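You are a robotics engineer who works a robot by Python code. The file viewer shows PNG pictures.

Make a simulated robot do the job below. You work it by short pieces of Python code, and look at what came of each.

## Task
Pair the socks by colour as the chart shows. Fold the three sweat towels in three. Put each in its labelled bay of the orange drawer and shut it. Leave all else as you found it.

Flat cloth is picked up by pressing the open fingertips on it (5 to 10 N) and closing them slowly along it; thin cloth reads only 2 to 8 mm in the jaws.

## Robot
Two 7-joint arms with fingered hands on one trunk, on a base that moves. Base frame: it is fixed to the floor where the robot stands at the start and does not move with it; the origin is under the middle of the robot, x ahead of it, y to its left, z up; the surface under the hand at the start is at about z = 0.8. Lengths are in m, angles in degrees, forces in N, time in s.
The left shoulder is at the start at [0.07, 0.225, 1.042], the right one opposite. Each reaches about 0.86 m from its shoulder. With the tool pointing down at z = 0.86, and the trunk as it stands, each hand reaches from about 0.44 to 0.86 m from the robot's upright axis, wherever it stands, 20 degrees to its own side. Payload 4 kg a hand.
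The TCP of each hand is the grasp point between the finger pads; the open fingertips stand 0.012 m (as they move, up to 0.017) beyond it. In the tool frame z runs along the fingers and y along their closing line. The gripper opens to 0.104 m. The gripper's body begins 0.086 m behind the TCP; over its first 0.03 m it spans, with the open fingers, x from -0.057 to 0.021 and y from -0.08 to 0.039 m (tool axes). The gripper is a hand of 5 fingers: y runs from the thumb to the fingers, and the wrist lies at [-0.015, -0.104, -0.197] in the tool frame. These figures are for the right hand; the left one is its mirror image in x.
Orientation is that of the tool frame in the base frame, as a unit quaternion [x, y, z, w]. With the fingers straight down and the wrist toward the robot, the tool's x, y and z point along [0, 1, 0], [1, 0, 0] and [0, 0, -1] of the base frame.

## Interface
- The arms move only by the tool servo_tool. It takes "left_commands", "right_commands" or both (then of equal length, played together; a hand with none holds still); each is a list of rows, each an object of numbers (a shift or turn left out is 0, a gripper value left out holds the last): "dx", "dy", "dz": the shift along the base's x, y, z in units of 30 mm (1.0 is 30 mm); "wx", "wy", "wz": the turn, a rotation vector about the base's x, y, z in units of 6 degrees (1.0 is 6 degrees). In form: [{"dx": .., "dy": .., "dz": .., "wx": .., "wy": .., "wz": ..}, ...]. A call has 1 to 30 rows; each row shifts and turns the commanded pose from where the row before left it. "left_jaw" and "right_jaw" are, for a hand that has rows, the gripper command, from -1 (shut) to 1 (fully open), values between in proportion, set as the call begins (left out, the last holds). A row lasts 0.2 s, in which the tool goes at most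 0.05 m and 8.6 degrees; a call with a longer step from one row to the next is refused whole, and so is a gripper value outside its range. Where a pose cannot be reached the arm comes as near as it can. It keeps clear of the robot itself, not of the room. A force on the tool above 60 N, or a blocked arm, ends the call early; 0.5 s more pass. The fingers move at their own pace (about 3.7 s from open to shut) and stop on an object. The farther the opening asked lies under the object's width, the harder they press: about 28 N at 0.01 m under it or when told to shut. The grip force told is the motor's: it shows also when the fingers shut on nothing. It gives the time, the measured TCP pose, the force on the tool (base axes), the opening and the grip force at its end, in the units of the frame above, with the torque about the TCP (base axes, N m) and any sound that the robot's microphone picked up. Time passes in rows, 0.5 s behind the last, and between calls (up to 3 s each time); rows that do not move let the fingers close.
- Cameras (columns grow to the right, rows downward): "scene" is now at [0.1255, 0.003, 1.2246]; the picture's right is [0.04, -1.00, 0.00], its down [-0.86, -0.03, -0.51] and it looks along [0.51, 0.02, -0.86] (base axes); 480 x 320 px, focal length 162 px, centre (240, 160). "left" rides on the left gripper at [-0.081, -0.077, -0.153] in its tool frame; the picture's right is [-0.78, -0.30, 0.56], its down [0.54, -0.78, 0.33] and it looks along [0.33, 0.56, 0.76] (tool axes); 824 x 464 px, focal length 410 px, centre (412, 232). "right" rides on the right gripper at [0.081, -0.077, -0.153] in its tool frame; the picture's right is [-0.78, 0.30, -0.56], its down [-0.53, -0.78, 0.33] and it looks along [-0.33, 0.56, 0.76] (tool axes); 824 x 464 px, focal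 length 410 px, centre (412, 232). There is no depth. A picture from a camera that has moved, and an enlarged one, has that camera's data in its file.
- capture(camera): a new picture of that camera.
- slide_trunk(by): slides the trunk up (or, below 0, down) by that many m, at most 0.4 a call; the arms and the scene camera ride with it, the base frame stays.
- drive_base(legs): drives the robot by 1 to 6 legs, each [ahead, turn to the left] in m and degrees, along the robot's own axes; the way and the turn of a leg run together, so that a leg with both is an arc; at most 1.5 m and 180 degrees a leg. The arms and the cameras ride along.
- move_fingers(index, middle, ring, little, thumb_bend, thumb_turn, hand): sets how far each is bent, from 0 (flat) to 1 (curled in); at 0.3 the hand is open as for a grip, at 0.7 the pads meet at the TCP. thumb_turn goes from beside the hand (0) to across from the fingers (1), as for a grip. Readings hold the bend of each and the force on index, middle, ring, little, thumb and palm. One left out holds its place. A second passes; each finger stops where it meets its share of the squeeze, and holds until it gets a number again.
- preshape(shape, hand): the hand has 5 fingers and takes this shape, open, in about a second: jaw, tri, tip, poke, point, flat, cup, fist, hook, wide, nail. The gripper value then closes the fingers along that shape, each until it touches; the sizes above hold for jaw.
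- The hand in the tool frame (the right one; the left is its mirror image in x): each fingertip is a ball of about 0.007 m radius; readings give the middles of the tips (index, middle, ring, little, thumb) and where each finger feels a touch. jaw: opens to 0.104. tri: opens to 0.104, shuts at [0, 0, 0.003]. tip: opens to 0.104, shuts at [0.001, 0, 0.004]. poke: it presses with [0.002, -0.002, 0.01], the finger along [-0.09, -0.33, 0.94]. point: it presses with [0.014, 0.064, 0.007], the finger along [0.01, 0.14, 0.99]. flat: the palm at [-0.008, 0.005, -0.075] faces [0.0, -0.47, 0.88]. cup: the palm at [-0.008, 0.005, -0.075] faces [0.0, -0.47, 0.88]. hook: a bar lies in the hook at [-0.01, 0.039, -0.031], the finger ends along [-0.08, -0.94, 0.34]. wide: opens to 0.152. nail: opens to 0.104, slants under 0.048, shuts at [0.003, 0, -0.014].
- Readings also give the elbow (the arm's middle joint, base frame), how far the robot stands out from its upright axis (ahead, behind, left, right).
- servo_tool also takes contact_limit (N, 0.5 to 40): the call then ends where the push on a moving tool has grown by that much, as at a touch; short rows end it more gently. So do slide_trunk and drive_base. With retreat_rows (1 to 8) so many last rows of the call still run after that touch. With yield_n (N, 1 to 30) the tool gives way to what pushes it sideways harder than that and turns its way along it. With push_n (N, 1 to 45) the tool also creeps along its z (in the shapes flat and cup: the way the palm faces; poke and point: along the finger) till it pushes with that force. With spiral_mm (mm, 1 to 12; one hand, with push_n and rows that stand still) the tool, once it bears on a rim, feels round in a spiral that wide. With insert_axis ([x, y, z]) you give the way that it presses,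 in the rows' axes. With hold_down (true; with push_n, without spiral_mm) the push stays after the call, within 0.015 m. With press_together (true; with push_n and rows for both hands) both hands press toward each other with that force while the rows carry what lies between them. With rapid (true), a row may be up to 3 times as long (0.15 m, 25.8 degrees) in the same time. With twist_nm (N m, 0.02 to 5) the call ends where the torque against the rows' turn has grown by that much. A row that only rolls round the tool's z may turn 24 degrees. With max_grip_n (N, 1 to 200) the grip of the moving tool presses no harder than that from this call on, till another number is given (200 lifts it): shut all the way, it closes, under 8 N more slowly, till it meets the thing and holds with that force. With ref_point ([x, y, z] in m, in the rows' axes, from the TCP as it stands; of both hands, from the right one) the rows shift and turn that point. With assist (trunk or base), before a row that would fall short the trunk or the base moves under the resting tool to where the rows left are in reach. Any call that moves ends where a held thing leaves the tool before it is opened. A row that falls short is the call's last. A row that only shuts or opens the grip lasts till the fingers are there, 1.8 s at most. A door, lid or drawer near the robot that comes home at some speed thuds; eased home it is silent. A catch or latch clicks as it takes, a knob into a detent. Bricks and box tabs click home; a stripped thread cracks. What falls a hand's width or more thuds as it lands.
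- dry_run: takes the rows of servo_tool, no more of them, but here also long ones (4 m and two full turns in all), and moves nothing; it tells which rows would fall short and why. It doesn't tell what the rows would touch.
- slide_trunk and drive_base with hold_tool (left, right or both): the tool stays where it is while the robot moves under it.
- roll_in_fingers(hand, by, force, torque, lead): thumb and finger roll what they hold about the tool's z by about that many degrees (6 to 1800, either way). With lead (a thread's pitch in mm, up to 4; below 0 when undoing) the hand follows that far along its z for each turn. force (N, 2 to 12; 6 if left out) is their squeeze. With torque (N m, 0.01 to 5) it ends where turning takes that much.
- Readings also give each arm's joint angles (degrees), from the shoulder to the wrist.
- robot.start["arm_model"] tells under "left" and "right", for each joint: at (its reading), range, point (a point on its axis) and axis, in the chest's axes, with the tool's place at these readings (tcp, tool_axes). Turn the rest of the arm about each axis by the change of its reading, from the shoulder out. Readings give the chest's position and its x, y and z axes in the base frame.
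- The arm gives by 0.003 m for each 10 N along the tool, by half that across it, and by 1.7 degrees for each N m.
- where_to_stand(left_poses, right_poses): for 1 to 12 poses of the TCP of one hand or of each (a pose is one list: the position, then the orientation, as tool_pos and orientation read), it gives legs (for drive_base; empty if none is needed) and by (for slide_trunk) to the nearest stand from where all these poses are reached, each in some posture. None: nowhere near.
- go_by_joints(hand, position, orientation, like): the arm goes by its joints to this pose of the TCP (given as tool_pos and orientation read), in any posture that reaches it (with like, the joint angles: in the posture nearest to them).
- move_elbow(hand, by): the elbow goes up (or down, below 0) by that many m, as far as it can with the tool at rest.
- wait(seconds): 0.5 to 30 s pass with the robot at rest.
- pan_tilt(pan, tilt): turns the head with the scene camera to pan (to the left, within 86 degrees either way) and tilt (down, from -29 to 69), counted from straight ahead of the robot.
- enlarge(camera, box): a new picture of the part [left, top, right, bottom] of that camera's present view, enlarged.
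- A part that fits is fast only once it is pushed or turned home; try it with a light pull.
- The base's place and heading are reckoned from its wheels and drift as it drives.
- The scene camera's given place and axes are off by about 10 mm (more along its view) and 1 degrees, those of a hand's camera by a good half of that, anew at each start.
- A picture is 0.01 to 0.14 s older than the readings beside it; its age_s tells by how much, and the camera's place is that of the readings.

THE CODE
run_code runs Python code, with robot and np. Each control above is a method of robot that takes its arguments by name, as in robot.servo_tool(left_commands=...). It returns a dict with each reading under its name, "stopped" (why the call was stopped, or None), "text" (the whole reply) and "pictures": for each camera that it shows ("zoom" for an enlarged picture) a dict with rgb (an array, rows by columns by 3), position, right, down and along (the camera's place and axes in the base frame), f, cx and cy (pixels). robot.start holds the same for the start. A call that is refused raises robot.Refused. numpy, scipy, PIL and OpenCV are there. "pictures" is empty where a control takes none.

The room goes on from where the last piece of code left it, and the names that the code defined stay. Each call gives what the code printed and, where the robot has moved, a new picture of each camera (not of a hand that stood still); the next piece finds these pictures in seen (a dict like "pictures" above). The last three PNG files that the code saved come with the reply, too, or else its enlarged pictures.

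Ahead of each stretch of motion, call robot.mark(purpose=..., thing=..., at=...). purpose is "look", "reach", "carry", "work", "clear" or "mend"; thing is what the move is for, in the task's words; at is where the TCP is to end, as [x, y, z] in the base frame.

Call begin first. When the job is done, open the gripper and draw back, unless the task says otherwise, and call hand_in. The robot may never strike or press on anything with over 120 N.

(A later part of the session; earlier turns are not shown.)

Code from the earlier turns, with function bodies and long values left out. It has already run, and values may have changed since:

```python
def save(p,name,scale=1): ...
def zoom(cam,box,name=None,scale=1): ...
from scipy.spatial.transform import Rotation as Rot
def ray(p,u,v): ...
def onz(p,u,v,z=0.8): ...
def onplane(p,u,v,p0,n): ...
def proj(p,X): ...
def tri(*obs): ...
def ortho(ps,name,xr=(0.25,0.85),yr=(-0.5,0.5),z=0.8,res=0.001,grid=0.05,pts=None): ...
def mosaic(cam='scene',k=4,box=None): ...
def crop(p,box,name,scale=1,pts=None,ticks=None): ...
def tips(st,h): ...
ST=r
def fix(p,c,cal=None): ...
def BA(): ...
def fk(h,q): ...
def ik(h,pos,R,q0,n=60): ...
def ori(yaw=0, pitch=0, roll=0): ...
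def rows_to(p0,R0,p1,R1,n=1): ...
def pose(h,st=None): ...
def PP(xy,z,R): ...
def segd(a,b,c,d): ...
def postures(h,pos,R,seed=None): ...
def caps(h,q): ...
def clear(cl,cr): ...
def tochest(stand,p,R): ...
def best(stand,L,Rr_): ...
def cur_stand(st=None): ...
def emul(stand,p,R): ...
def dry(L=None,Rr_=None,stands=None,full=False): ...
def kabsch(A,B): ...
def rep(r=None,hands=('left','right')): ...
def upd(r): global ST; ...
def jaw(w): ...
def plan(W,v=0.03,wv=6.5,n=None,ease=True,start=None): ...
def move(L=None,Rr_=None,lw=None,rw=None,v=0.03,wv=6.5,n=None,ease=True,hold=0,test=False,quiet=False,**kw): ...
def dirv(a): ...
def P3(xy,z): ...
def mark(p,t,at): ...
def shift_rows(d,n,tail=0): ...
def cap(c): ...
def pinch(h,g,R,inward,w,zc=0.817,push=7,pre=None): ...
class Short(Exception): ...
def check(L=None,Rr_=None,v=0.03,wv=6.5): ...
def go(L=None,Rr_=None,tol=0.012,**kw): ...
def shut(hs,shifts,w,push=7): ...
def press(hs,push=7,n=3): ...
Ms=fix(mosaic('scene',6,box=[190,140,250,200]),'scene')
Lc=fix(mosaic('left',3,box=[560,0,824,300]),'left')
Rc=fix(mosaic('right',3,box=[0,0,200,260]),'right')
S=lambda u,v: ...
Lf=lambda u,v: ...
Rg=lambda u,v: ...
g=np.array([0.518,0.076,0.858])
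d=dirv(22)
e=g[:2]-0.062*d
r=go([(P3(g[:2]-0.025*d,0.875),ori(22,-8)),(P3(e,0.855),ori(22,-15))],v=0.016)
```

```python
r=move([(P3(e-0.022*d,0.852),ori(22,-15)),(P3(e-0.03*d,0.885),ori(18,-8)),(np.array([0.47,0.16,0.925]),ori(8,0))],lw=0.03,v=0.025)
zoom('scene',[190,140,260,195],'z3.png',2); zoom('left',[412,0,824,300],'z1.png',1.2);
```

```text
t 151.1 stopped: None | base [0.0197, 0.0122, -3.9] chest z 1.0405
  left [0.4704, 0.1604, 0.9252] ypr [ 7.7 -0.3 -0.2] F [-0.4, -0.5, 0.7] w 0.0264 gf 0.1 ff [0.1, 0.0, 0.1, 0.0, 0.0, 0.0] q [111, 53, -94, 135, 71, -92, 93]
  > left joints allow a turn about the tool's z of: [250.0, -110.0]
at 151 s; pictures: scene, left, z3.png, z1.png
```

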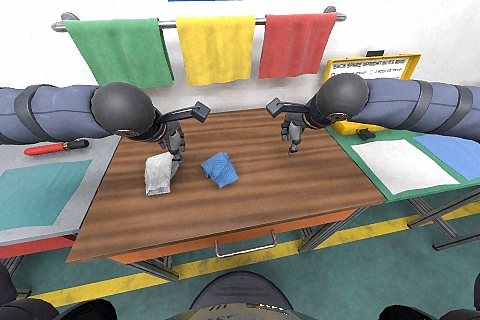

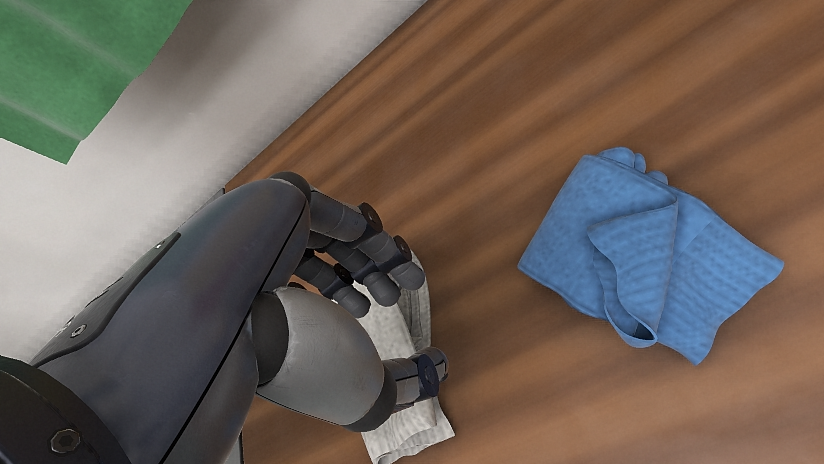

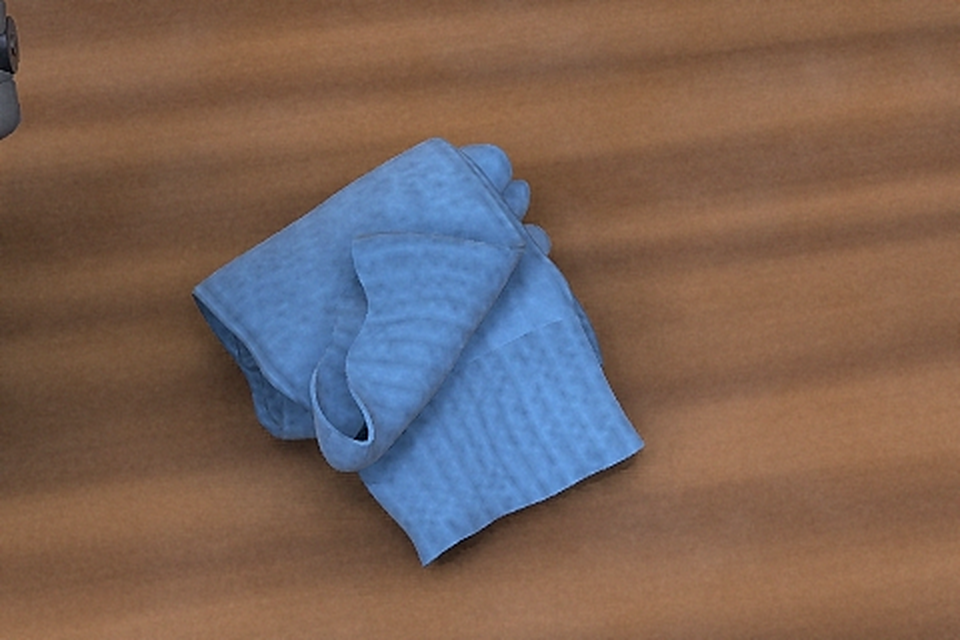

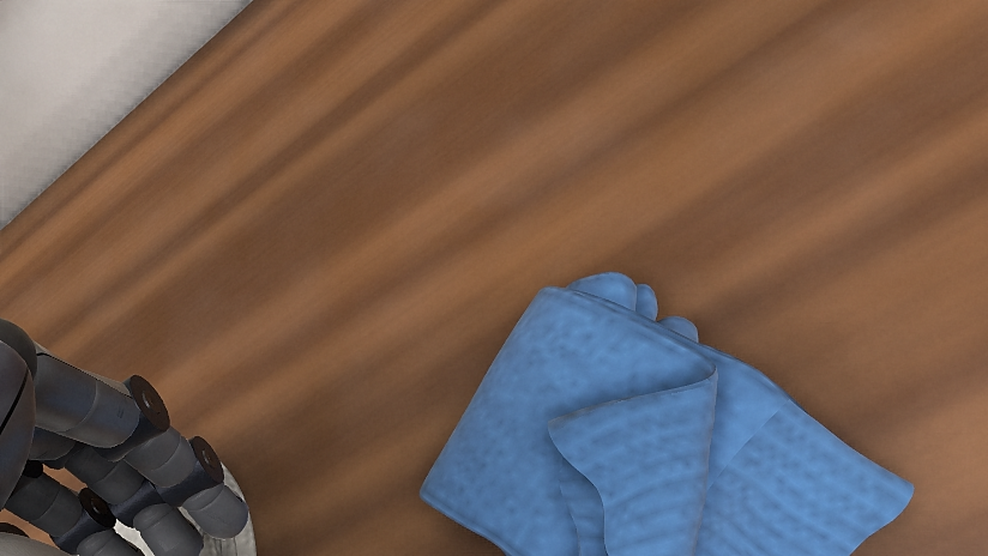

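```python
MA=fix(mosaic('scene',4),'scene')
TH=7.3; U=np.array([np.cos(np.radians(TH)),np.sin(np.radians(TH)),0]); Vv=np.array([-U[1],U[0],0])
def W3(u,v,z): return U*u+Vv*v+np.array([0,0,z])
def UV(p): p=np.asarray(p,float); return np.array([p@U,p@Vv,p[2]])
hb=W3(0.266,-0.08,0.71)
for u0 in (-0.2,-0.26):
  st=(*W3(u0,0.02,0)[:2],TH,1.04)
  for pit,yw in ((55,0),(70,0),(60,15)):
    R=ori(TH+yw,pit); z=R.apply([0,0,1])
    print(u0,pit,yw,dry(None,[(W3(0.22,-0.15,0.88),ori(TH,25)),(hb-0.07*z,R),(hb,R),(hb-0.05*U,R),(hb-0.1*U,R),(hb-0.15*U,R),(hb-0.2*U,R)],st)[:220])
```

```text
-0.2 55 0 right hand would fall short: row 1, 2, 3, 4, 5, 6, 7 (row 1: joint 4 at its end (1 is at the shoulder); short by 0.039 m and 12.0 degrees; another posture of the arm reaches the last pose; with assist the robot looks for
-0.2 70 0 right hand would fall short: row 1, 2, 3, 4, 5, 6, 7 (row 1: joint 4 at its end (1 is at the shoulder); short by 0.039 m and 12.0 degrees; another posture of the arm reaches the last pose; with assist the robot looks for
-0.2 60 15 right hand would fall short: row 1, 2, 3, 4, 5, 6, 7 (row 1: joint 4 at its end (1 is at the shoulder); short by 0.039 m and 12.0 degrees; another posture of the arm reaches the last pose; with assist the robot looks for
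-0.26 55 0 right hand would fall short: row 2, 3, 4, 5, 6, 7 (row 2: joint 4 at its end (1 is at the shoulder); short by 0.148 m and 30.0 degrees; another posture of the arm reaches the last pose; with assist the robot looks for a 
-0.26 70 0 right hand would fall short: row 2, 3, 4, 5, 6, 7 (row 2: joint 4 at its end (1 is at the shoulder); short by 0.163 m and 46.0 degrees; another posture of the arm reaches the last pose; with assist the robot looks for a 
-0.26 60 15 right hand would fall short: row 2, 3, 4, 5, 6, 7 (row 2: joint 4 at its end (1 is at the shoulder); short by 0.146 m and 38.0 degrees; another posture of the arm reaches the last pose; with assist the robot looks for a
at 151 s; pictures: scene, 386_zoom.png, 387_zoom.png, 388_zoom.png
```

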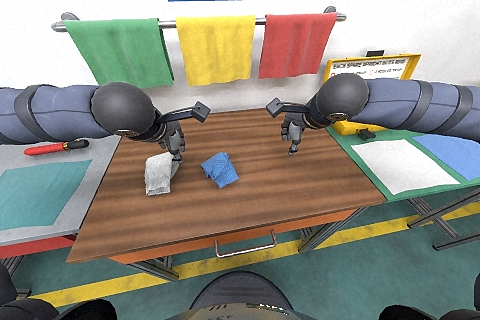

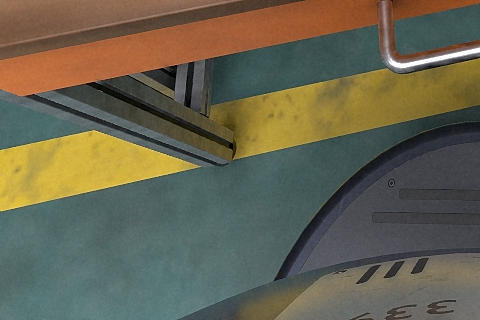

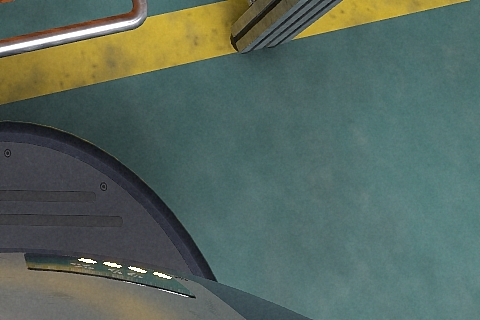

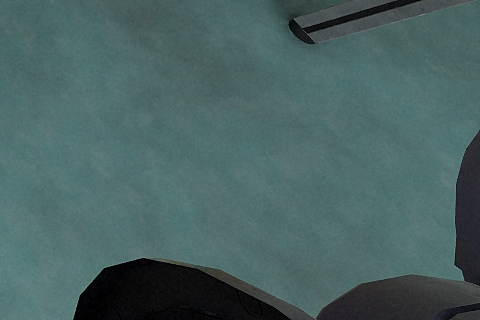

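```python
for u0 in (-0.2,-0.26):
  st=(*W3(u0,0.02,0)[:2],TH,1.04)
  for h,v in (('right',-0.08),('left',0.0)):
    for pit,yw in ((45,0),(60,0),(75,0)):
      for pull in (0,0.12):
        ps=postures(h,*tochest(st,W3(0.266-pull,v,0.71),ori(TH+yw,pit)),seed=[20,30,-20,100,20,-30,30])
        print(u0,h,pit,pull,[q.round().astype(int).tolist() for q in ps][:3])
  hb=W3(0.266,-0.01,0.71)
  for pit,yw in ((45,0),(60,0),(75,0)):
    R=ori(TH+yw,pit); z=R.apply([0,0,1])
    print('left',u0,pit,yw,dry([(W3(0.22,0.1,0.86),ori(TH,25)),(hb-0.07*z,R),(hb,R),(hb-0.05*U,R),(hb-0.1*U,R),(hb-0.15*U,R),(hb-0.2*U,R)],None,st)[:160])
```

```text
-0.2 right 45 0 [[-26, -11, -16, 123, -37, -19, 21], [-24, -6, -19, 123, -46, -23, 33], [-18, 8, -28, 123, -56, -36, 53]]
-0.2 right 45 0.12 [[-54, -17, -16, 133, -43, 0, 19], [-54, -17, -16, 133, -59, 0, 35], [-47, 0, -25, 133, -87, -19, 71]]
-0.2 right 60 0 [[-29, -21, -6, 114, -36, 12, 15], [-14, 18, -38, 114, -93, -41, 95], [25, 38, -86, 114, -71, -83, 102]]
-0.2 right 60 0.12 [[-53, -21, -9, 122, -30, 27, 8], [-32, 23, -42, 122, -111, -49, 104], [22, 38, -104, 122, -82, -100, 98]]
-0.2 right 75 0 [[-26, -21, -2, 102, -24, 36, 5], [-15, 14, -34, 102, -128, -47, 126], [26, 34, -92, 102, -86, -90, 112]]
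-0.2 right 75 0.12 [[-47, -21, -5, 110, -24, 48, 4], [-32, 18, -37, 110, -138, -56, 129], [25, 34, -110, 110, -94, -108, 104]]
-0.2 left 45 0 [[-24, -21, -29, 111, -79, -23, 50], [-11, -3, -43, 111, -73, -46, 60], [8, 11, -63, 111, -63, -69, 71]]
-0.2 left 45 0.12 [[-45, -14, -39, 120, -112, -25, 79], [-32, -1, -49, 120, -95, -44, 71], [-10, 12, -69, 120, -81, -71, 72]]
-0.2 left 60 0 [[-17, -7, -37, 103, -115, -34, 96], [-2, 7, -55, 103, -93, -56, 89], [27, 17, -88, 103, -70, -87, 94]]
-0.2 left 60 0.12 [[-49, -21, -29, 110, 1, 31, -36], [-32, 0, -47, 110, -126, -45, 102], [-19, 10, -61, 110, -109, -60, 92]]
-0.2 left 75 0 [[-22, -20, -21, 91, 2, 40, -30], [-5, 4, -50, 91, -123, -56, 113], [26, 15, -91, 91, -86, -90, 104]]
-0.2 left 75 0.12 [[-43, -21, -23, 99, -10, 51, -24], [-21, 7, -55, 99, -134, -63, 113], [19, 15, -102, 99, -95, -102, 96]]
left -0.2 45 0 left hand would fall short: row 1, 2, 4, 5, 6, 7 (row 1: joint 4 at its end (1 is at the shoulder); short by 0.06 m and 14.0 degrees; another posture of the arm
left -0.2 60 0 left hand would fall short: row 1, 2, 3, 4, 5, 6, 7 (row 1: joint 4 at its end (1 is at the shoulder); short by 0.06 m and 14.0 degrees; another posture of the 
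left -0.2 75 0 left hand would fall short: row 1, 2, 3, 4, 5, 6, 7 (row 1: joint 4 at its end (1 is at the shoulder); short by 0.06 m and 14.0 degrees; another posture of the 
-0.26 right 45 0 [[-14, -10, -14, 116, -34, -23, 21], [-12, -4, -18, 116, -41, -27, 32], [-7, 8, -28, 116, -49, -38, 51]]
-0.26 right 45 0.12 [[-39, -13, -16, 129, -41, -11, 20], [-38, -9, -19, 129, -52, -15, 34], [-31, 6, -28, 129, -67, -30, 57]]
-0.26 right 60 0 [[-18, -20, -4, 107, -36, 8, 15], [-5, 16, -35, 107, -87, -38, 93], [27, 35, -80, 107, -67, -74, 103]]
-0.26 right 60 0.12 [[-41, -21, -8, 119, -33, 18, 11], [-23, 20, -39, 119, -102, -44, 99], [24, 39, -95, 119, -76, -91, 100]]
-0.26 right 75 0 [[-15, -21, 1, 95, -25, 33, 5], [-6, 12, -33, 95, -125, -44, 127], [28, 32, -84, 95, -84, -81, 116]]
-0.26 right 75 0.12 [[-37, -21, -3, 107, -25, 42, 5], [-24, 16, -36, 107, -133, -51, 127], [26, 35, -100, 107, -89, -99, 108]]
-0.26 left 45 0 [[-12, -21, -26, 104, -70, -26, 45], [-1, -4, -40, 104, -66, -46, 59], [15, 10, -60, 104, -56, -66, 72]]
-0.26 left 45 0.12 [[-37, -21, -33, 116, -97, -19, 63], [-22, -2, -46, 116, -82, -45, 64], [-1, 12, -66, 116, -71, -71, 71]]
-0.26 left 60 0 [[-9, -11, -32, 96, -112, -30, 95], [6, 6, -53, 96, -87, -53, 89], [31, 16, -84, 96, -66, -80, 97]]
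-0.26 left 60 0.12 [[-37, -20, -28, 107, 16, 25, -48], [-25, -4, -42, 107, -121, -38, 99], [-11, 9, -58, 107, -100, -58, 89]]
-0.26 left 75 0 [[-11, -20, -19, 84, 9, 38, -34], [3, 2, -48, 84, -119, -54, 115], [29, 13, -86, 84, -84, -83, 109]]
-0.26 left 75 0.12 [[-33, -21, -22, 96, -5, 44, -27], [-13, 5, -52, 96, -128, -59, 113], [22, 16, -96, 96, -90, -96, 100]]
left -0.26 45 0 every row is in reach
left -0.26 60 0 every row is in reach
left -0.26 75 0 every row is in reach
at 151 s; pictures: scene
```

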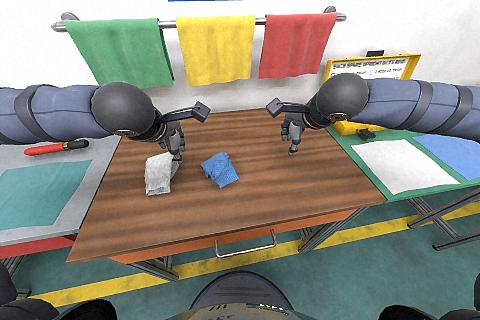

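```python
mark('reach','handle of the orange drawer',W3(0.266,-0.08,0.71))
r=upd(robot.drive_base(legs=[[-0.04,28],[-0.33,-16.8]])); rep()
print(UV([*cur_stand()[:2],0]))
MB=fix(mosaic('scene',4),'scene')
crop(MA,[700,860,1300,1060],'a.png',2); crop(MB,[600,560,1400,820],'b.png',2);
```

```text
t 155.0 stopped: None | base [-0.3328, -0.0883, 8.1] chest z 1.0405
  left [0.0766, 0.1493, 0.9257] ypr [19.5  0.1 -0.1] F [0.1, -0.5, -1.1] w 0.0264 gf 0.0 ff [0.0, 0.0, 0.1, 0.1, 0.0, 0.0] q [111, 53, -94, 135, 71, -92, 93]
  right [0.1685, -0.1481, 0.9199] ypr [12.  -0.1  0.2] F [0.3, -0.6, 0.2] w 0.0486 gf 0.1 ff [0.1, 0.1, 0.1, 0.0, 0.0, 0.0] q [106, 47, -92, 125, -112, 81, -104]
[-0.3413 -0.0453  0.    ]
at 155 s; pictures: scene, right, left, a.png, b.png
```

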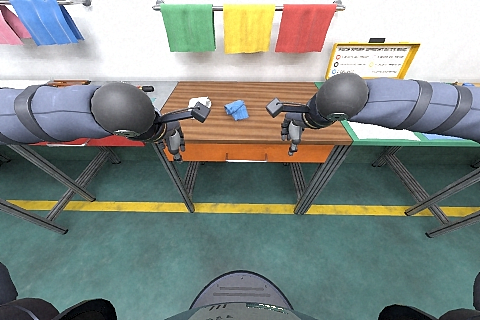

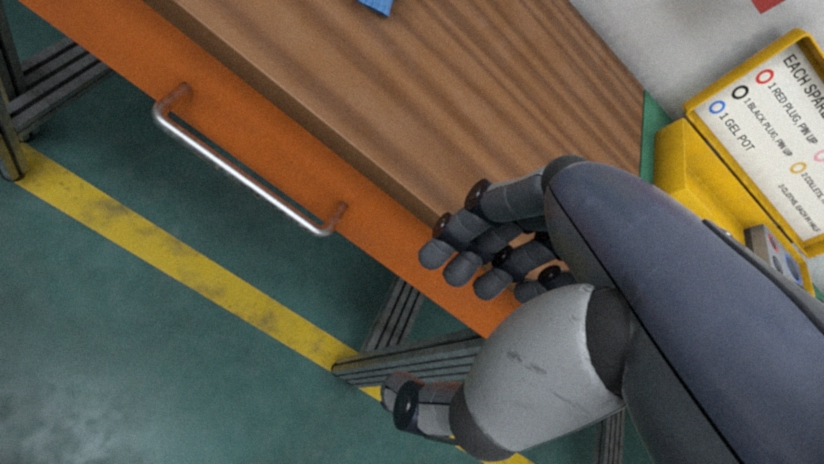

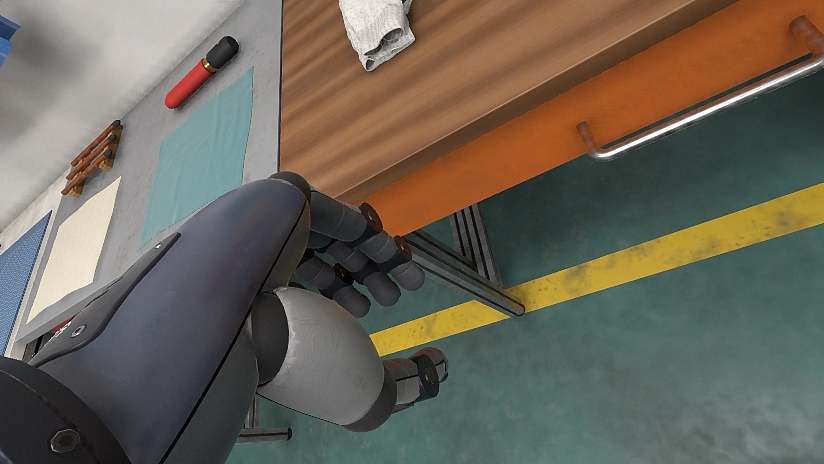

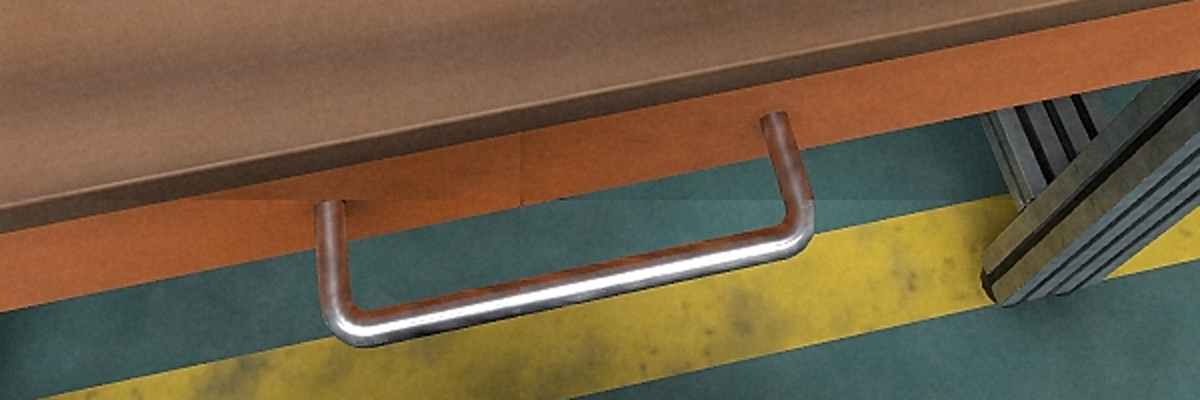

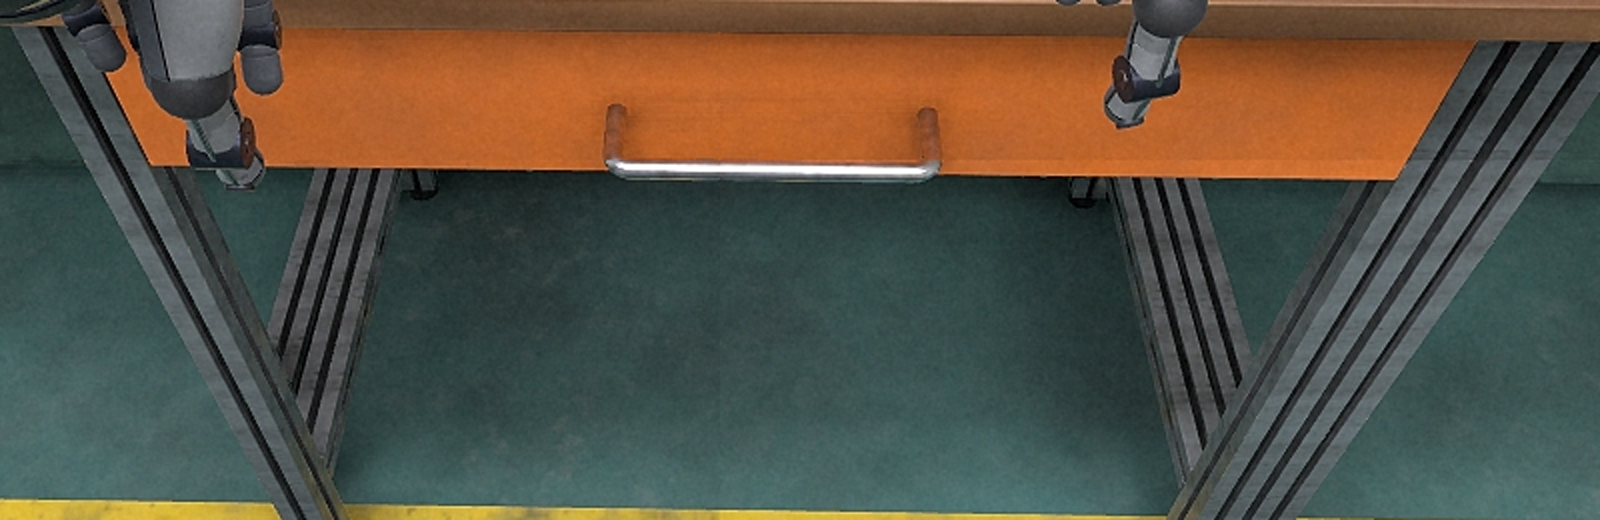

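```python
Lc=fix(seen['left'],'left'); Rc=fix(seen['right'],'right')
A=lambda u,v:(MA,700+u/2,860+v/2); B=lambda u,v:(MB,600+u/2,560+v/2)
obs=dict(postL=[B(616,110),(Lc,583,127),(Rc,186,88)],postR=[B(927,114),(Lc,801,26),(Rc,342,207)],bendL=[B(617,168),(Lc,596,154),(Rc,158,113)],bendR=[B(929,172),(Rc,324,231)])
for n,o in obs.items():
    X,e=tri(*o); print(n,UV(X),np.round(e,4))
for n,o in dict(postL=[B(616,110),A(329,207)],postR=[B(927,114),A(773,118)],bendL=[B(617,168),A(345,327)],bendR=[B(929,172),A(795,238)]).items():
    X,e=tri(*o); print(n,UV(X),np.round(e,4))
p0=tri(*obs['postL'])[0]
for uv in ((150,165),(1397,179),(1476,42)): print(UV(onplane(*B(*uv),p0,U)))
ortho(MB,'o1.png',xr=(0.2,0.95),yr=(-0.55,0.55),z=0.801,pts=[(0.358,-0.44),(0.925,-0.372),(0.81,0.487),(0.246,0.41)]);
```

```text
postL [0.3099 0.0392 0.7079] [0.0008 0.0005 0.0003]
postR [ 0.3061 -0.1391  0.7122] [0.0008 0.0014 0.0008]
bendL [0.2767 0.0384 0.6984] [0.0028 0.0025 0.0018]
bendR [ 0.287  -0.1416  0.6848] [0.0001 0.0001]
postL [0.3108 0.0396 0.7069] [0.0005 0.0005]
postR [ 0.3124 -0.1399  0.7067] [0.0001 0.0001]
bendL [0.2701 0.0368 0.702 ] [0.0002 0.0002]
bendR [ 0.269  -0.1364  0.7045] [0.0015 0.0015]
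[0.3099 0.3306 0.6518]
[ 0.3099 -0.4261  0.661 ]
[ 0.3099 -0.4255  0.7722]
at 155 s; pictures: o1.png
```

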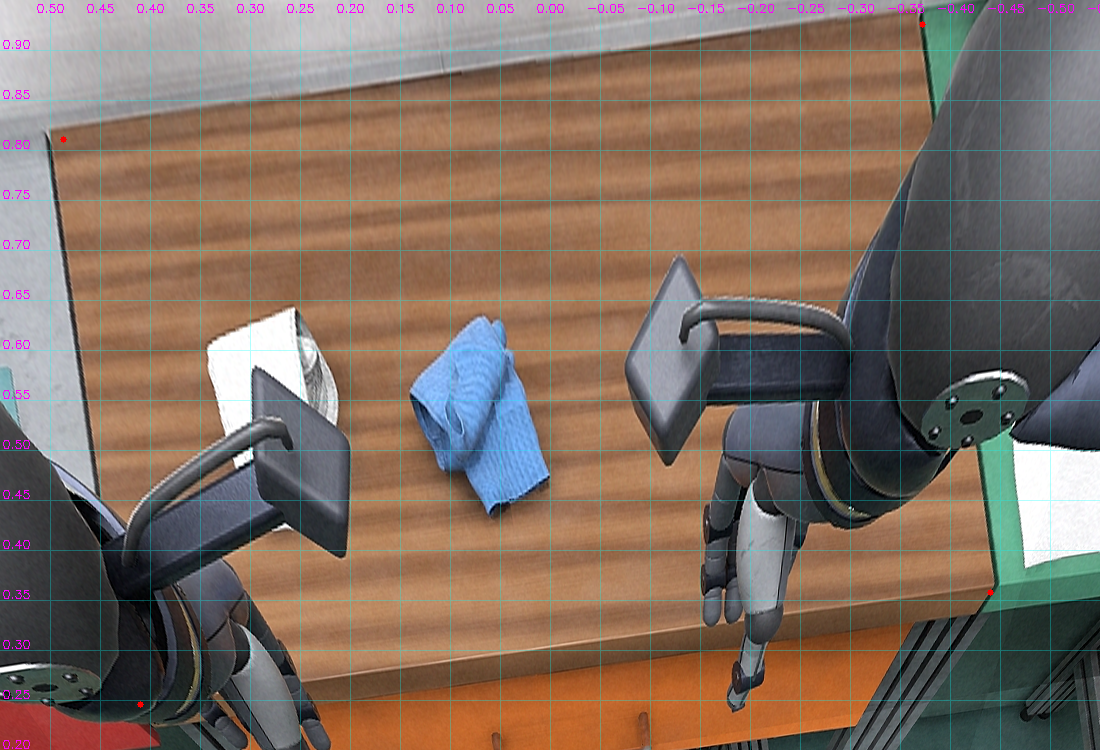

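```python
def fkw(h,q,st=None):
    x,y,hd,z=st or cur_stand(); Q=Rot.from_euler('z',hd,degrees=True); p,R,P,A=fk(h,q)
    return Q.apply(p)+[x,y,z],Q*Rot.from_matrix(R),Q.apply(P)+[x,y,z]
q0=np.array(ST['right_joint angles'])
for tgt,R in ((W3(0.15,-0.12,0.80),ori(TH+5,50)),(W3(0.10,-0.15,0.86),ori(TH+5,50))):
  ps=postures('right',*tochest(cur_stand(),tgt,R),seed=[20,30,-20,100,20,-30,30])+postures('right',*tochest(cur_stand(),tgt,R))
  for q in ps:
    path=np.array([UV(fkw('right',q0+(q-q0)*s)[0]) for s in np.linspace(0,1,11)])
    print(q.round(),'max u',path[:,0].max().round(3),'z range',path[:,2].min().round(3),path[:,2].max().round(3),'v',path[:,1].min().round(2),path[:,1].max().round(2))
```

```text
[-15.  -5. -22. 131. -32. -33.  18.] max u 0.17 z range 0.8 1.108 v -0.17 0.1
[-12.   2. -26. 131. -38. -37.  29.] max u 0.168 z range 0.8 1.087 v -0.17 0.1
[ -5.  14. -34. 131. -45. -47.  46.] max u 0.166 z range 0.8 1.055 v -0.17 0.08
[ 10.  29. -51. 131. -47. -63.  65.] max u 0.165 z range 0.8 1.022 v -0.17 0.06
[ 38.  40. -81. 131. -43. -82.  84.] max u 0.165 z range 0.8 0.996 v -0.17 0.05
[  69.   36. -114.  131.  -32.  -98.  105.] max u 0.162 z range 0.8 0.976 v -0.17 0.05
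[ -7.  11. -32. 131. -43. -44.  42.] max u 0.166 z range 0.8 1.063 v -0.17 0.09
[  4.  24. -45. 131. -47. -57.  58.] max u 0.165 z range 0.8 1.032 v -0.17 0.07
[ 17.  33. -58. 131. -46. -68.  70.] max u 0.165 z range 0.8 1.014 v -0.17 0.06
[ 30.  38. -73. 131. -44. -77.  79.] max u 0.165 z range 0.8 1.001 v -0.17 0.05
[ 42.  40. -85. 131. -42. -84.  86.] max u 0.165 z range 0.8 0.993 v -0.17 0.05
at 155 s; pictures: none, as the robot has not moved
```

```python
Rh=ori(TH,68); zt=Rh.apply([0,0,1]); hb=W3(0.266,-0.03,0.706)+0.008*zt
mark('reach','handle of the orange drawer',hb)
r=go([(W3(0.17,0.06,0.83),ori(TH+3,32)),(hb-0.06*zt,ori(TH,64)),(hb-0.025*zt,Rh)],lw=0.046,v=0.032)
Lc=cap('left'); crop(Lc,[0,0,824,464],'l.png',1.5,proj(Lc,np.array([W3(0.266,v,0.706) for v in (-0.13,-0.1,-0.06,-0.03,0,0.03)])));
```

```text
t 158.2 stopped: None | base [-0.3327, -0.0883, 8.1] chest z 1.0404
  left [0.2523, 0.0023, 0.7124] ypr [ 7.  67.6  0.5] F [-2.7, 0.9, -1.7] w 0.0438 gf 0.1 ff [0.0, 0.0, 0.0, 0.0, 0.0, 0.0] q [59, 13, -116, 84, -46, -96, 122]
  > left joints allow a turn about the tool's z of: [230.0, -100.0]
at 158 s; pictures: scene, left, l.png
```

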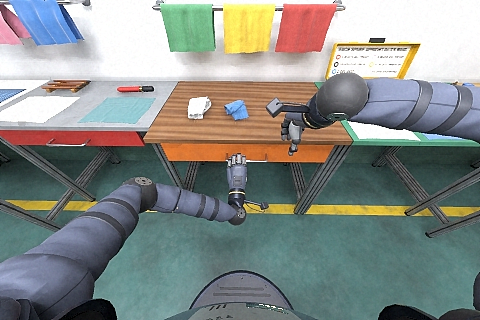

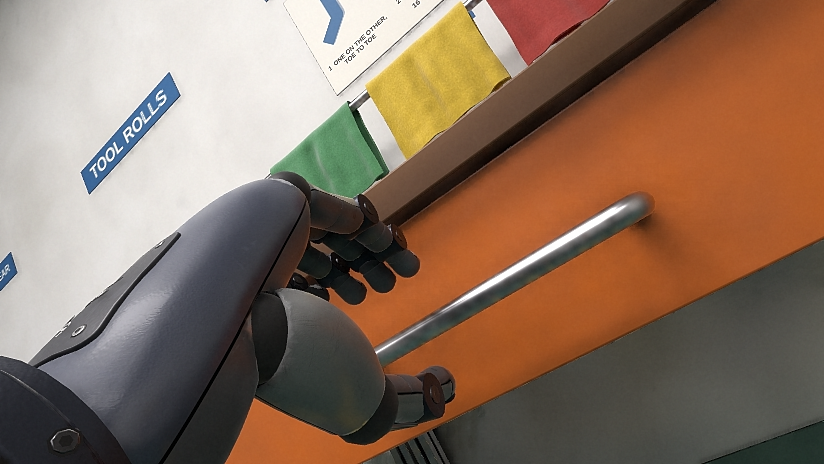

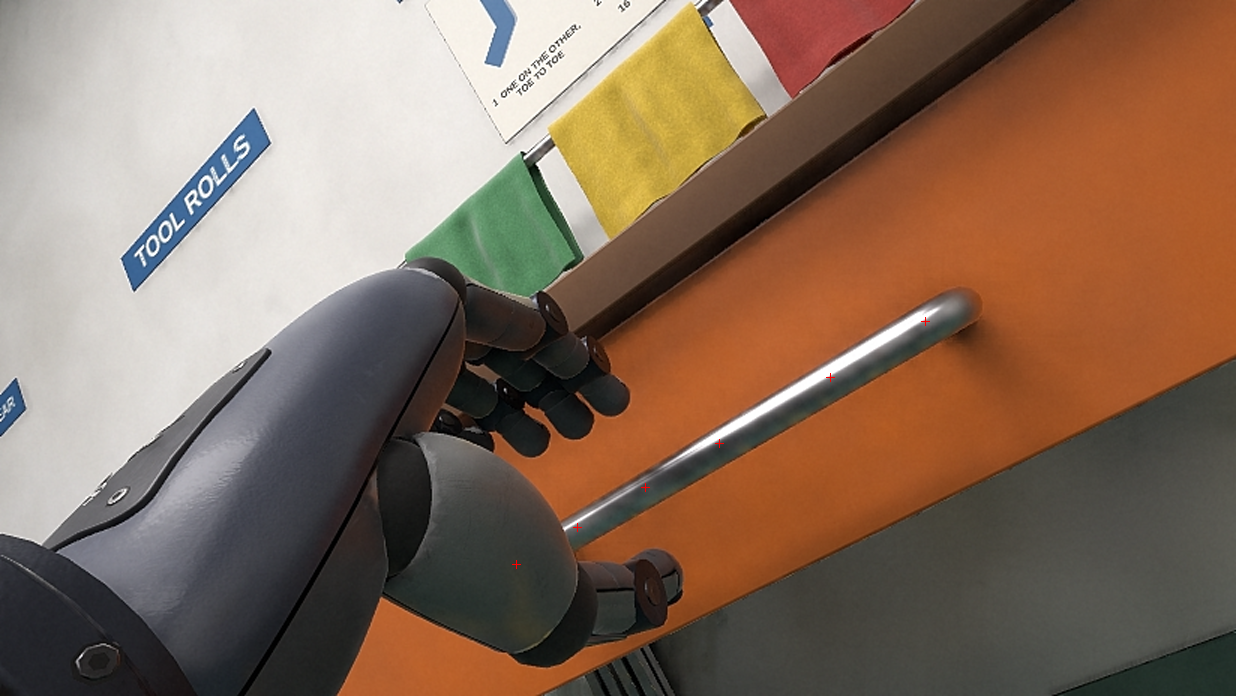

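```python
r=go([(hb,Rh)],n=3,quiet=True)
r=upd(robot.servo_tool(left_commands=[dict(dx=0.)]*3,left_jaw=-1)); rep(r,('left',))
p,R=pose('left'); print(check([(p-0.22*U,R)]),check([(p-0.36*U,R)]))
mark('work','orange drawer',p-0.22*U)
r=move([(p-0.22*U,R)],v=0.016,yield_n=8)
print(UV(r['left_tool_pos']))
```

```text
t 161.4 stopped: None | base [-0.3326, -0.0883, 8.1] chest z 1.0405
  left [0.2774, 0.0053, 0.7034] ypr [ 6.1 68.3  1.2] F [4.0, 0.1, 0.2] w 0.0 gf 28.3 ff [15.8, 4.9, 3.1, 10.5, 28.5, 0.0] q [57, 12, -113, 77, -48, -90, 123]
  > left_touch: [[-0.0061, 0.0039, -0.0048], [0.0096, 0.0009, -0.0027], [0.0272, 0.0023, -0.0039], [0.0428, 0.0045, -0.0106], [-0.0009, -0.0063, -0.0049]]
  > left joints allow a turn about the tool's z of: [310.0, -100.0]
(True, 'every row is in reach') (True, 'every row is in reach')
t 165.0 stopped: None | base [-0.3327, -0.0883, 8.1] chest z 1.0405
  left [0.0581, -0.0245, 0.7026] ypr [ 1.3 67.5  6.3] F [4.2, -1.0, 1.6] w 0.0 gf 28.0 ff [15.8, 5.0, 3.2, 7.6, 26.9, 0.1] q [42, 16, -120, 105, -68, -115, 101]
  > left_touch: [[-0.0062, 0.0041, -0.0043], [0.0105, 0.0003, -0.003], [0.028, 0.0009, -0.0037], [0.0435, 0.003, -0.0102], [-0.0011, -0.0062, -0.0061]]
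  > left joints allow a turn about the tool's z of: [170.0, -110.0]
[ 0.0545 -0.0317  0.7026]
at 165 s; pictures: scene, left
```

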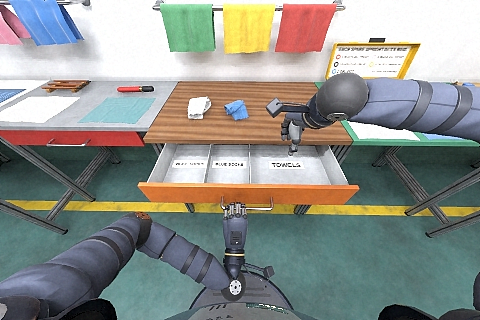

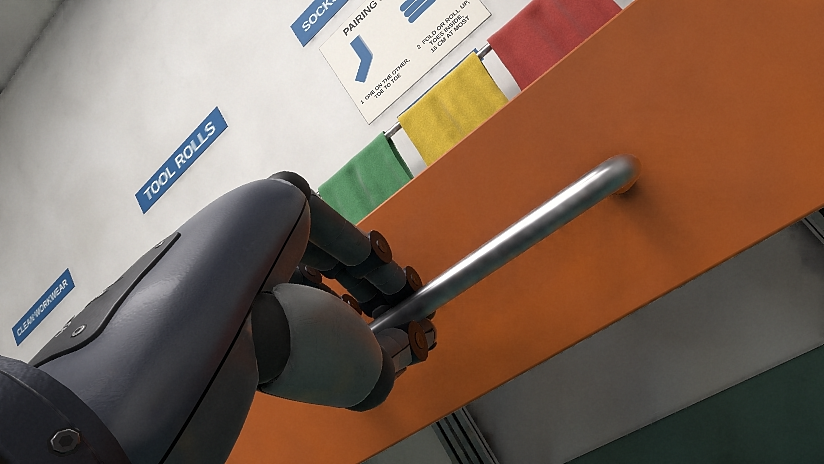

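```python
MC=fix(mosaic('scene',6,box=[130,130,370,215]),'scene')
crop(MC,[800,820,2200,1260],'a.png',1); zoom('right',[0,0,824,464],'r.png',1.5); zoom('scene',[155,135,265,200],'z1.png',2);
```

```text
at 165 s; pictures: a.png, r.png, z1.png
```

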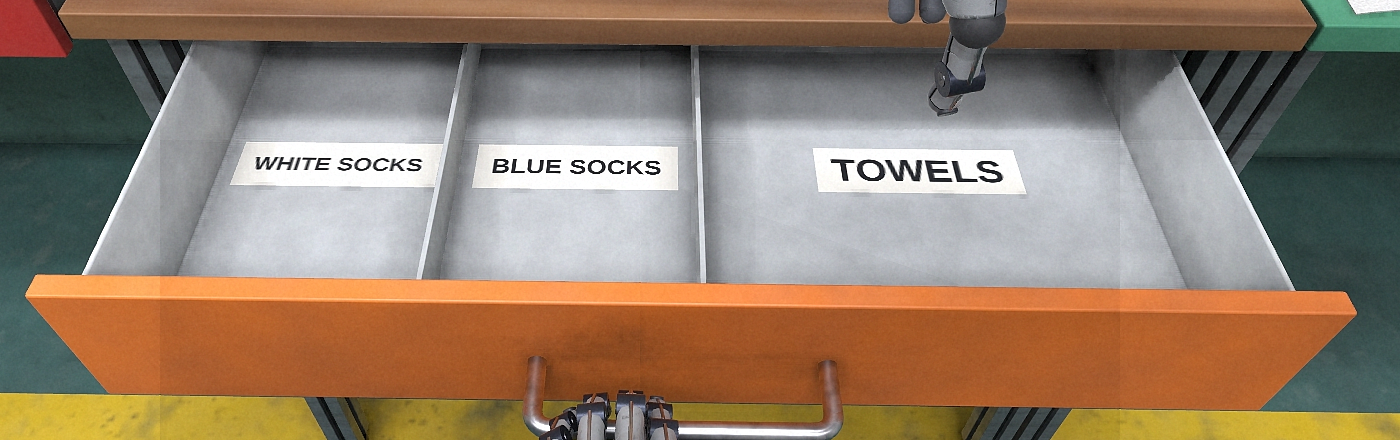

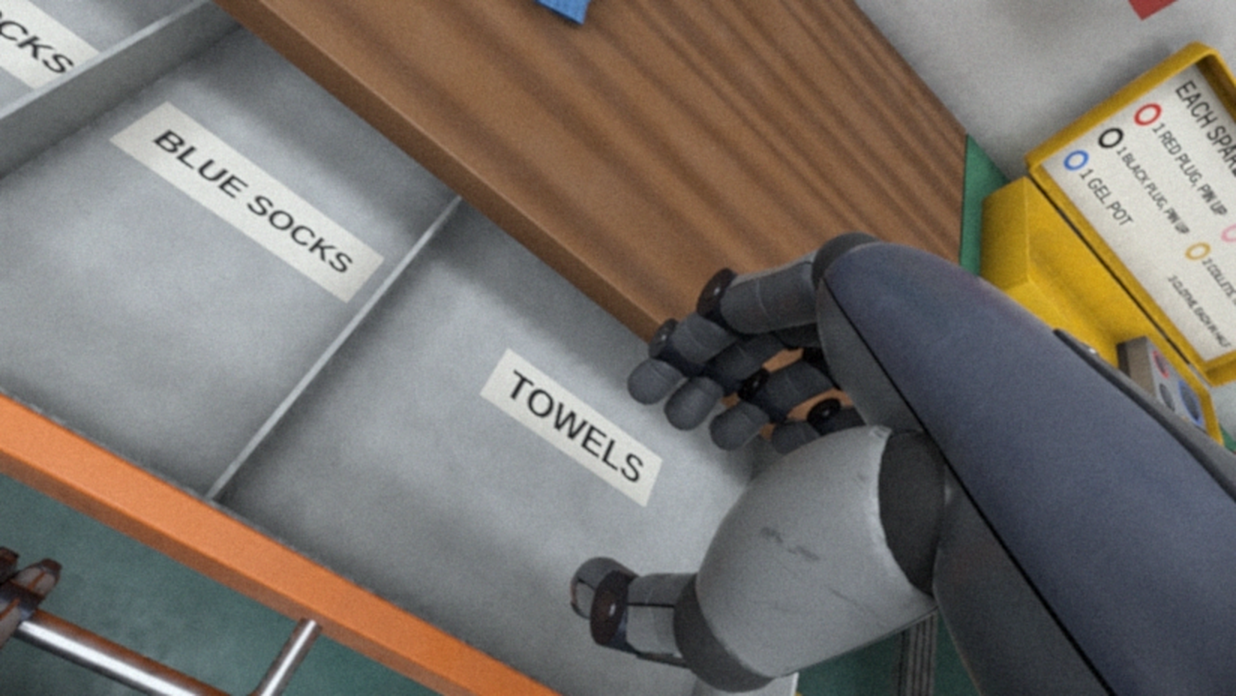

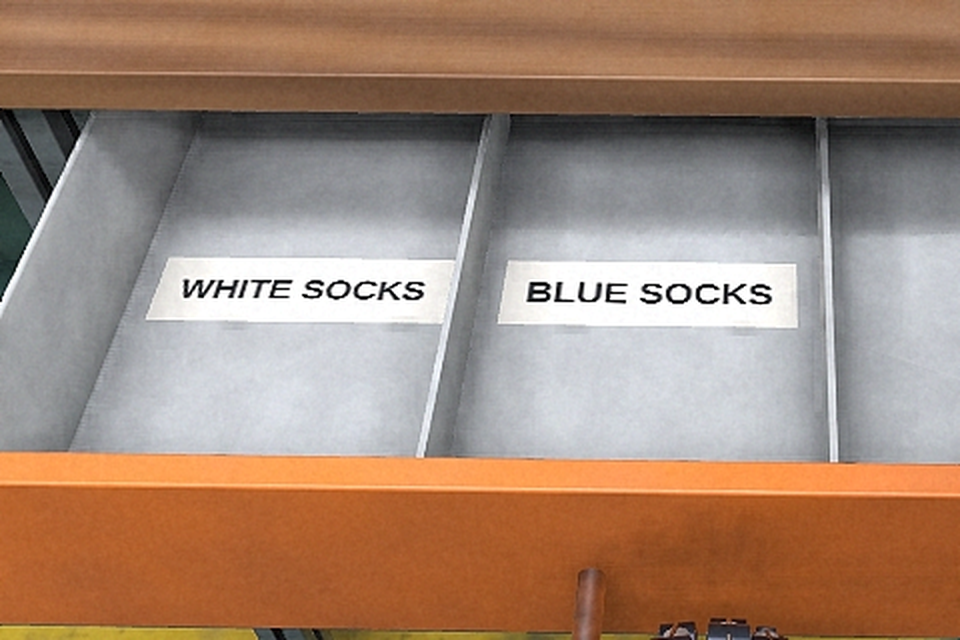

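```python
Rc=cap('right'); C=lambda u,v:(MC,800+u,820+v); Rg=lambda u,v:(Rc,u/1.5,v/1.5)
for n,o in dict(b1=[C(479,145),Rg(169,101)],b2=[C(472,188),Rg(109,139)],b3=[C(678,148),Rg(384,260)],b4=[C(678,190),Rg(347,302)],t1=[C(813,148),Rg(509,350)],t2=[C(818,192),Rg(481,395)],t3=[C(1013,151),Rg(663,461)],t4=[C(1026,194),Rg(646,506)],post=[C(828,366),Rg(310,625)]).items():
    X,e=tri(*o); print(n,UV(X),np.round(e,4))
zf=0.668
for n,uv,z in (('floorL',(180,274),zf),('floorL2',(266,43),zf),('floorR',(1186,288),zf),('floorR2',(1092,60),zf),('d1 foot',(440,278),zf),('d1 foot',(481,45),zf),('wallL',(85,274),0.76),('wallR',(1293,290),0.76),('front tl',(37,275),0.772),('front tr',(1347,292),0.772),('front tl2',(27,295),0.772),('front tr2',(1356,313),0.772),('tabL',(58,12),0.801),('tabR',(1317,24),0.801)):
    print(n,UV(onz(*C(*uv),z)))
for z in (0.70,0.72,0.74): print(z,UV(onz(*C(419,278),z)),UV(onz(*C(703,282),z)),UV(onz(*Rg(213,497),z)),UV(onz(*Rg(458,200),z)),UV(onz(*Rg(100,60),z)))
```

```text
b1 [0.313  0.1115 0.6541] [0.0007 0.0007]
b2 [0.2653 0.1101 0.6571] [0.0008 0.0008]
b3 [ 0.3115 -0.051   0.6562] [0.0004 0.0004]
b4 [ 0.2684 -0.0511  0.6551] [0.0004 0.0004]
t1 [ 0.3114 -0.1607  0.659 ] [0.0005 0.0005]
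t2 [ 0.2691 -0.1614  0.6549] [0.0007 0.0007]
t3 [ 0.314  -0.3219  0.6573] [0.0003 0.0003]
t4 [ 0.2726 -0.3237  0.6537] [0.0005 0.0005]
post [ 0.0908 -0.143   0.7029] [0.0003 0.0003]
floorL [0.1717 0.3036 0.668 ]
floorL2 [0.4152 0.3116 0.668 ]
floorR [ 0.178  -0.4083  0.668 ]
floorR2 [ 0.4115 -0.4088  0.668 ]
d1 foot [0.173  0.1178 0.668 ]
d1 foot [0.4173 0.1219 0.668 ]
wallL [0.109  0.3066 0.76  ]
wallR [ 0.116  -0.4114  0.76  ]
front tl [0.0997 0.3259 0.772 ]
front tr [ 0.1073 -0.4325  0.772 ]
front tl2 [0.0859 0.3256 0.772 ]
front tr2 [ 0.0933 -0.4312  0.772 ]
tabL [0.2989 0.3866 0.801 ]
tabR [ 0.3081 -0.4881  0.801 ]
0.7 [0.1513 0.1234 0.7   ] [ 0.1529 -0.0669  0.7   ] [ 0.1197 -0.0689  0.7   ] [ 0.3624 -0.0652  0.7   ] [0.2815 0.1254 0.7   ]
0.72 [0.1379 0.1176 0.72  ] [ 0.1395 -0.0657  0.72  ] [ 0.117  -0.0701  0.72  ] [ 0.3465 -0.0666  0.72  ] [0.2699 0.1136 0.72  ]
0.74 [0.1246 0.1118 0.74  ] [ 0.1261 -0.0645  0.74  ] [ 0.1143 -0.0713  0.74  ] [ 0.3305 -0.068   0.74  ] [0.2584 0.1018 0.74  ]
at 165 s; pictures: none, as the robot has not moved
```

```python
TH=7.8; U=np.array([np.cos(np.radians(TH)),np.sin(np.radians(TH)),0]); Vv=np.array([-U[1],U[0],0])
p,R=pose('left'); print(check([(p-0.06*U,R)]))
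mark('work','orange drawer',p-0.06*U)
r=move([(p-0.06*U,R)],v=0.012,yield_n=8); print(UV(r['left_tool_pos']))
p,R=pose('left'); zt=R.apply([0,0,1])
path=[(p-0.035*zt,R),(W3(-0.03,0.04,0.80),ori(TH-8,45)),(W3(0.06,0.16,0.88),ori(TH-5,20)),(W3(0.2,0.2,0.90),ori(TH,5))]
print(check(path))
```

```text
(True, 'every row is in reach')
t 167.0 stopped: None | base [-0.3326, -0.0883, 8.1] chest z 1.0404
  left [-0.0012, -0.0325, 0.7026] ypr [ 0.5 67.3  7.5] F [4.3, -3.4, -0.9] w 0.0 gf 27.7 ff [15.3, 4.6, 3.2, 6.5, 27.5, 0.0] q [33, 16, -119, 107, -79, -116, 93]
  > left_touch: [[-0.0057, 0.0038, -0.0052], [0.0101, 0.0011, -0.0037], [0.0289, 0.0009, -0.004], [0.0434, 0.0018, -0.0112], [-0.0011, -0.0058, -0.0062]]
  > left joints allow a turn about the tool's z of: [210.0, -110.0]
[-0.0056 -0.032   0.7026]
(False, "left hand would fall short: row 5, 6, 7, 8, 9, 10, 11, 12, 13, 14, 15, 16, 17, 18 (row 5: the arm would meet the robot's body; short by 0.004 m and 1.0 degrees; another posture of the arm reaches the last pose; with assist the robot looks for a place from which the rows are in reach)")
at 167 s; pictures: scene, left
```

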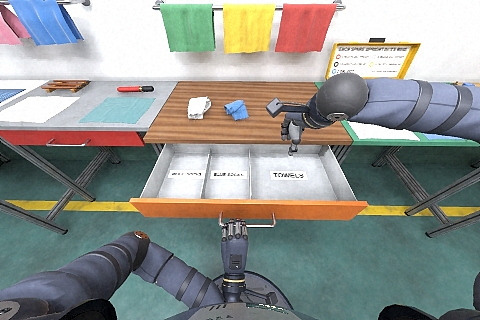

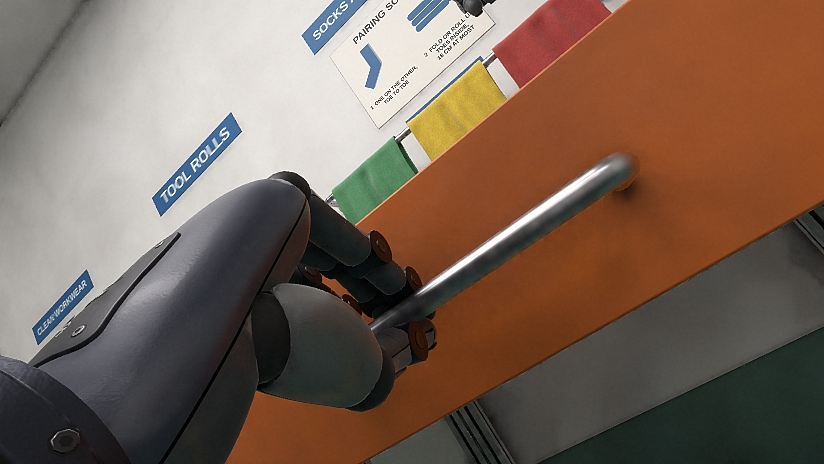

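```python
cands={
'a':[(p-0.03*zt,R),(W3(-0.035,0.0,0.74),ori(TH-35,55)),(W3(-0.02,0.04,0.82),ori(TH-45,45)),(W3(0.08,0.14,0.87),ori(TH-25,20)),(W3(0.22,0.2,0.89),ori(TH,5))],
'b':[(p-0.03*zt,R),(W3(-0.03,-0.02,0.76),ori(TH-15,65)),(W3(-0.01,-0.01,0.82),ori(TH-25,65)),(W3(0.12,0.08,0.86),ori(TH-25,40)),(W3(0.24,0.2,0.89),ori(TH,10))],
'c':[(p-0.03*zt,R),(W3(-0.035,0.03,0.72),ori(TH-30,45)),(W3(-0.03,0.09,0.81),ori(TH-50,25)),(W3(0.08,0.17,0.87),ori(TH-30,10)),(W3(0.22,0.2,0.89),ori(TH,5))],
'd':[(p-0.03*zt,R),(W3(-0.03,-0.03,0.75),ori(TH-10,50)),(W3(-0.005,-0.02,0.815),ori(TH-25,35)),(W3(0.12,0.08,0.86),ori(TH-25,15)),(W3(0.24,0.2,0.89),ori(TH,5))]}
for k,c in cands.items(): print(k,check(c)[1][:200])
```

```text
a left hand would fall short: row 10, 11, 12, 13, 14, 15, 16, 17, 18 (row 10: joint 4 at its end (1 is at the shoulder); short by 0.033 m and 4.0 degrees; another posture of the arm reaches the last pos
b left hand would fall short: row 7, 8, 9, 10, 11, 12, 13, 14, 15, 16, 17, 18, 19 (row 7: the arm would meet the robot's body; short by 0.007 m and 1.0 degrees; another posture of the arm reaches the la
c left hand would fall short: row 9, 10, 11, 12, 13, 14, 15, 16, 17 (row 9: joint 4 at its end (1 is at the shoulder); short by 0.005 m and 2.0 degrees; another posture of the arm reaches the last pose;
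d left hand would fall short: row 6, 7, 8, 9, 10, 11, 12, 13, 14, 15, 16, 17, 18, 19, 20, 21 (row 6: the arm would meet the robot's body; short by 0.006 m and 2.0 degrees; another posture of the arm rea
at 167 s; pictures: scene
```

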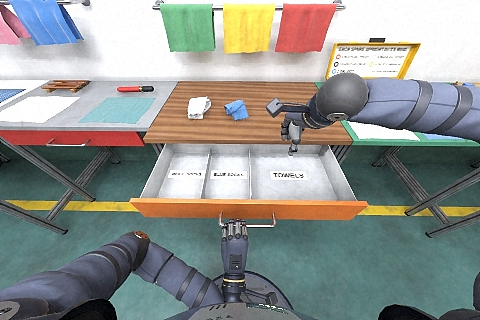

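```python
mark('clear','orange drawer',p-0.03*zt+[0,0,0.12])
r=upd(robot.servo_tool(left_commands=[dict(dx=0.)]*5,left_jaw=jaw(0.046)))
r=go([(p-0.032*zt,R)],n=3,quiet=True)
r=upd(robot.slide_trunk(by=0.115)); rep()
print(UV(r['left_tool_pos']))
MD=fix(mosaic('scene',6,box=[120,90,380,235]),'scene')
crop(MD,[720,540,2280,1400],'a.png',1);
```

```text
t 172.8 stopped: None | base [-0.3327, -0.0883, 8.1] chest z 1.1553
  left [-0.032, -0.0364, 0.8294] ypr [ 1.5 67.3  6.4] F [-0.3, -0.8, 0.5] w 0.046 gf 0.0 ff [0.0, 0.1, 0.0, 0.0, 0.1, 0.0] q [26, 18, -116, 110, -87, -114, 88]
  right [0.1696, -0.1482, 1.0335] ypr [12.  -0.1  0.2] F [0.4, -0.2, -1.1] w 0.0486 gf 0.2 ff [0.1, 0.0, 0.1, 0.0, 0.1, 0.0] q [105, 47, -92, 125, -112, 82, -104]
[-0.0366 -0.0317  0.8294]
at 173 s; pictures: scene, right, left, a.png
```

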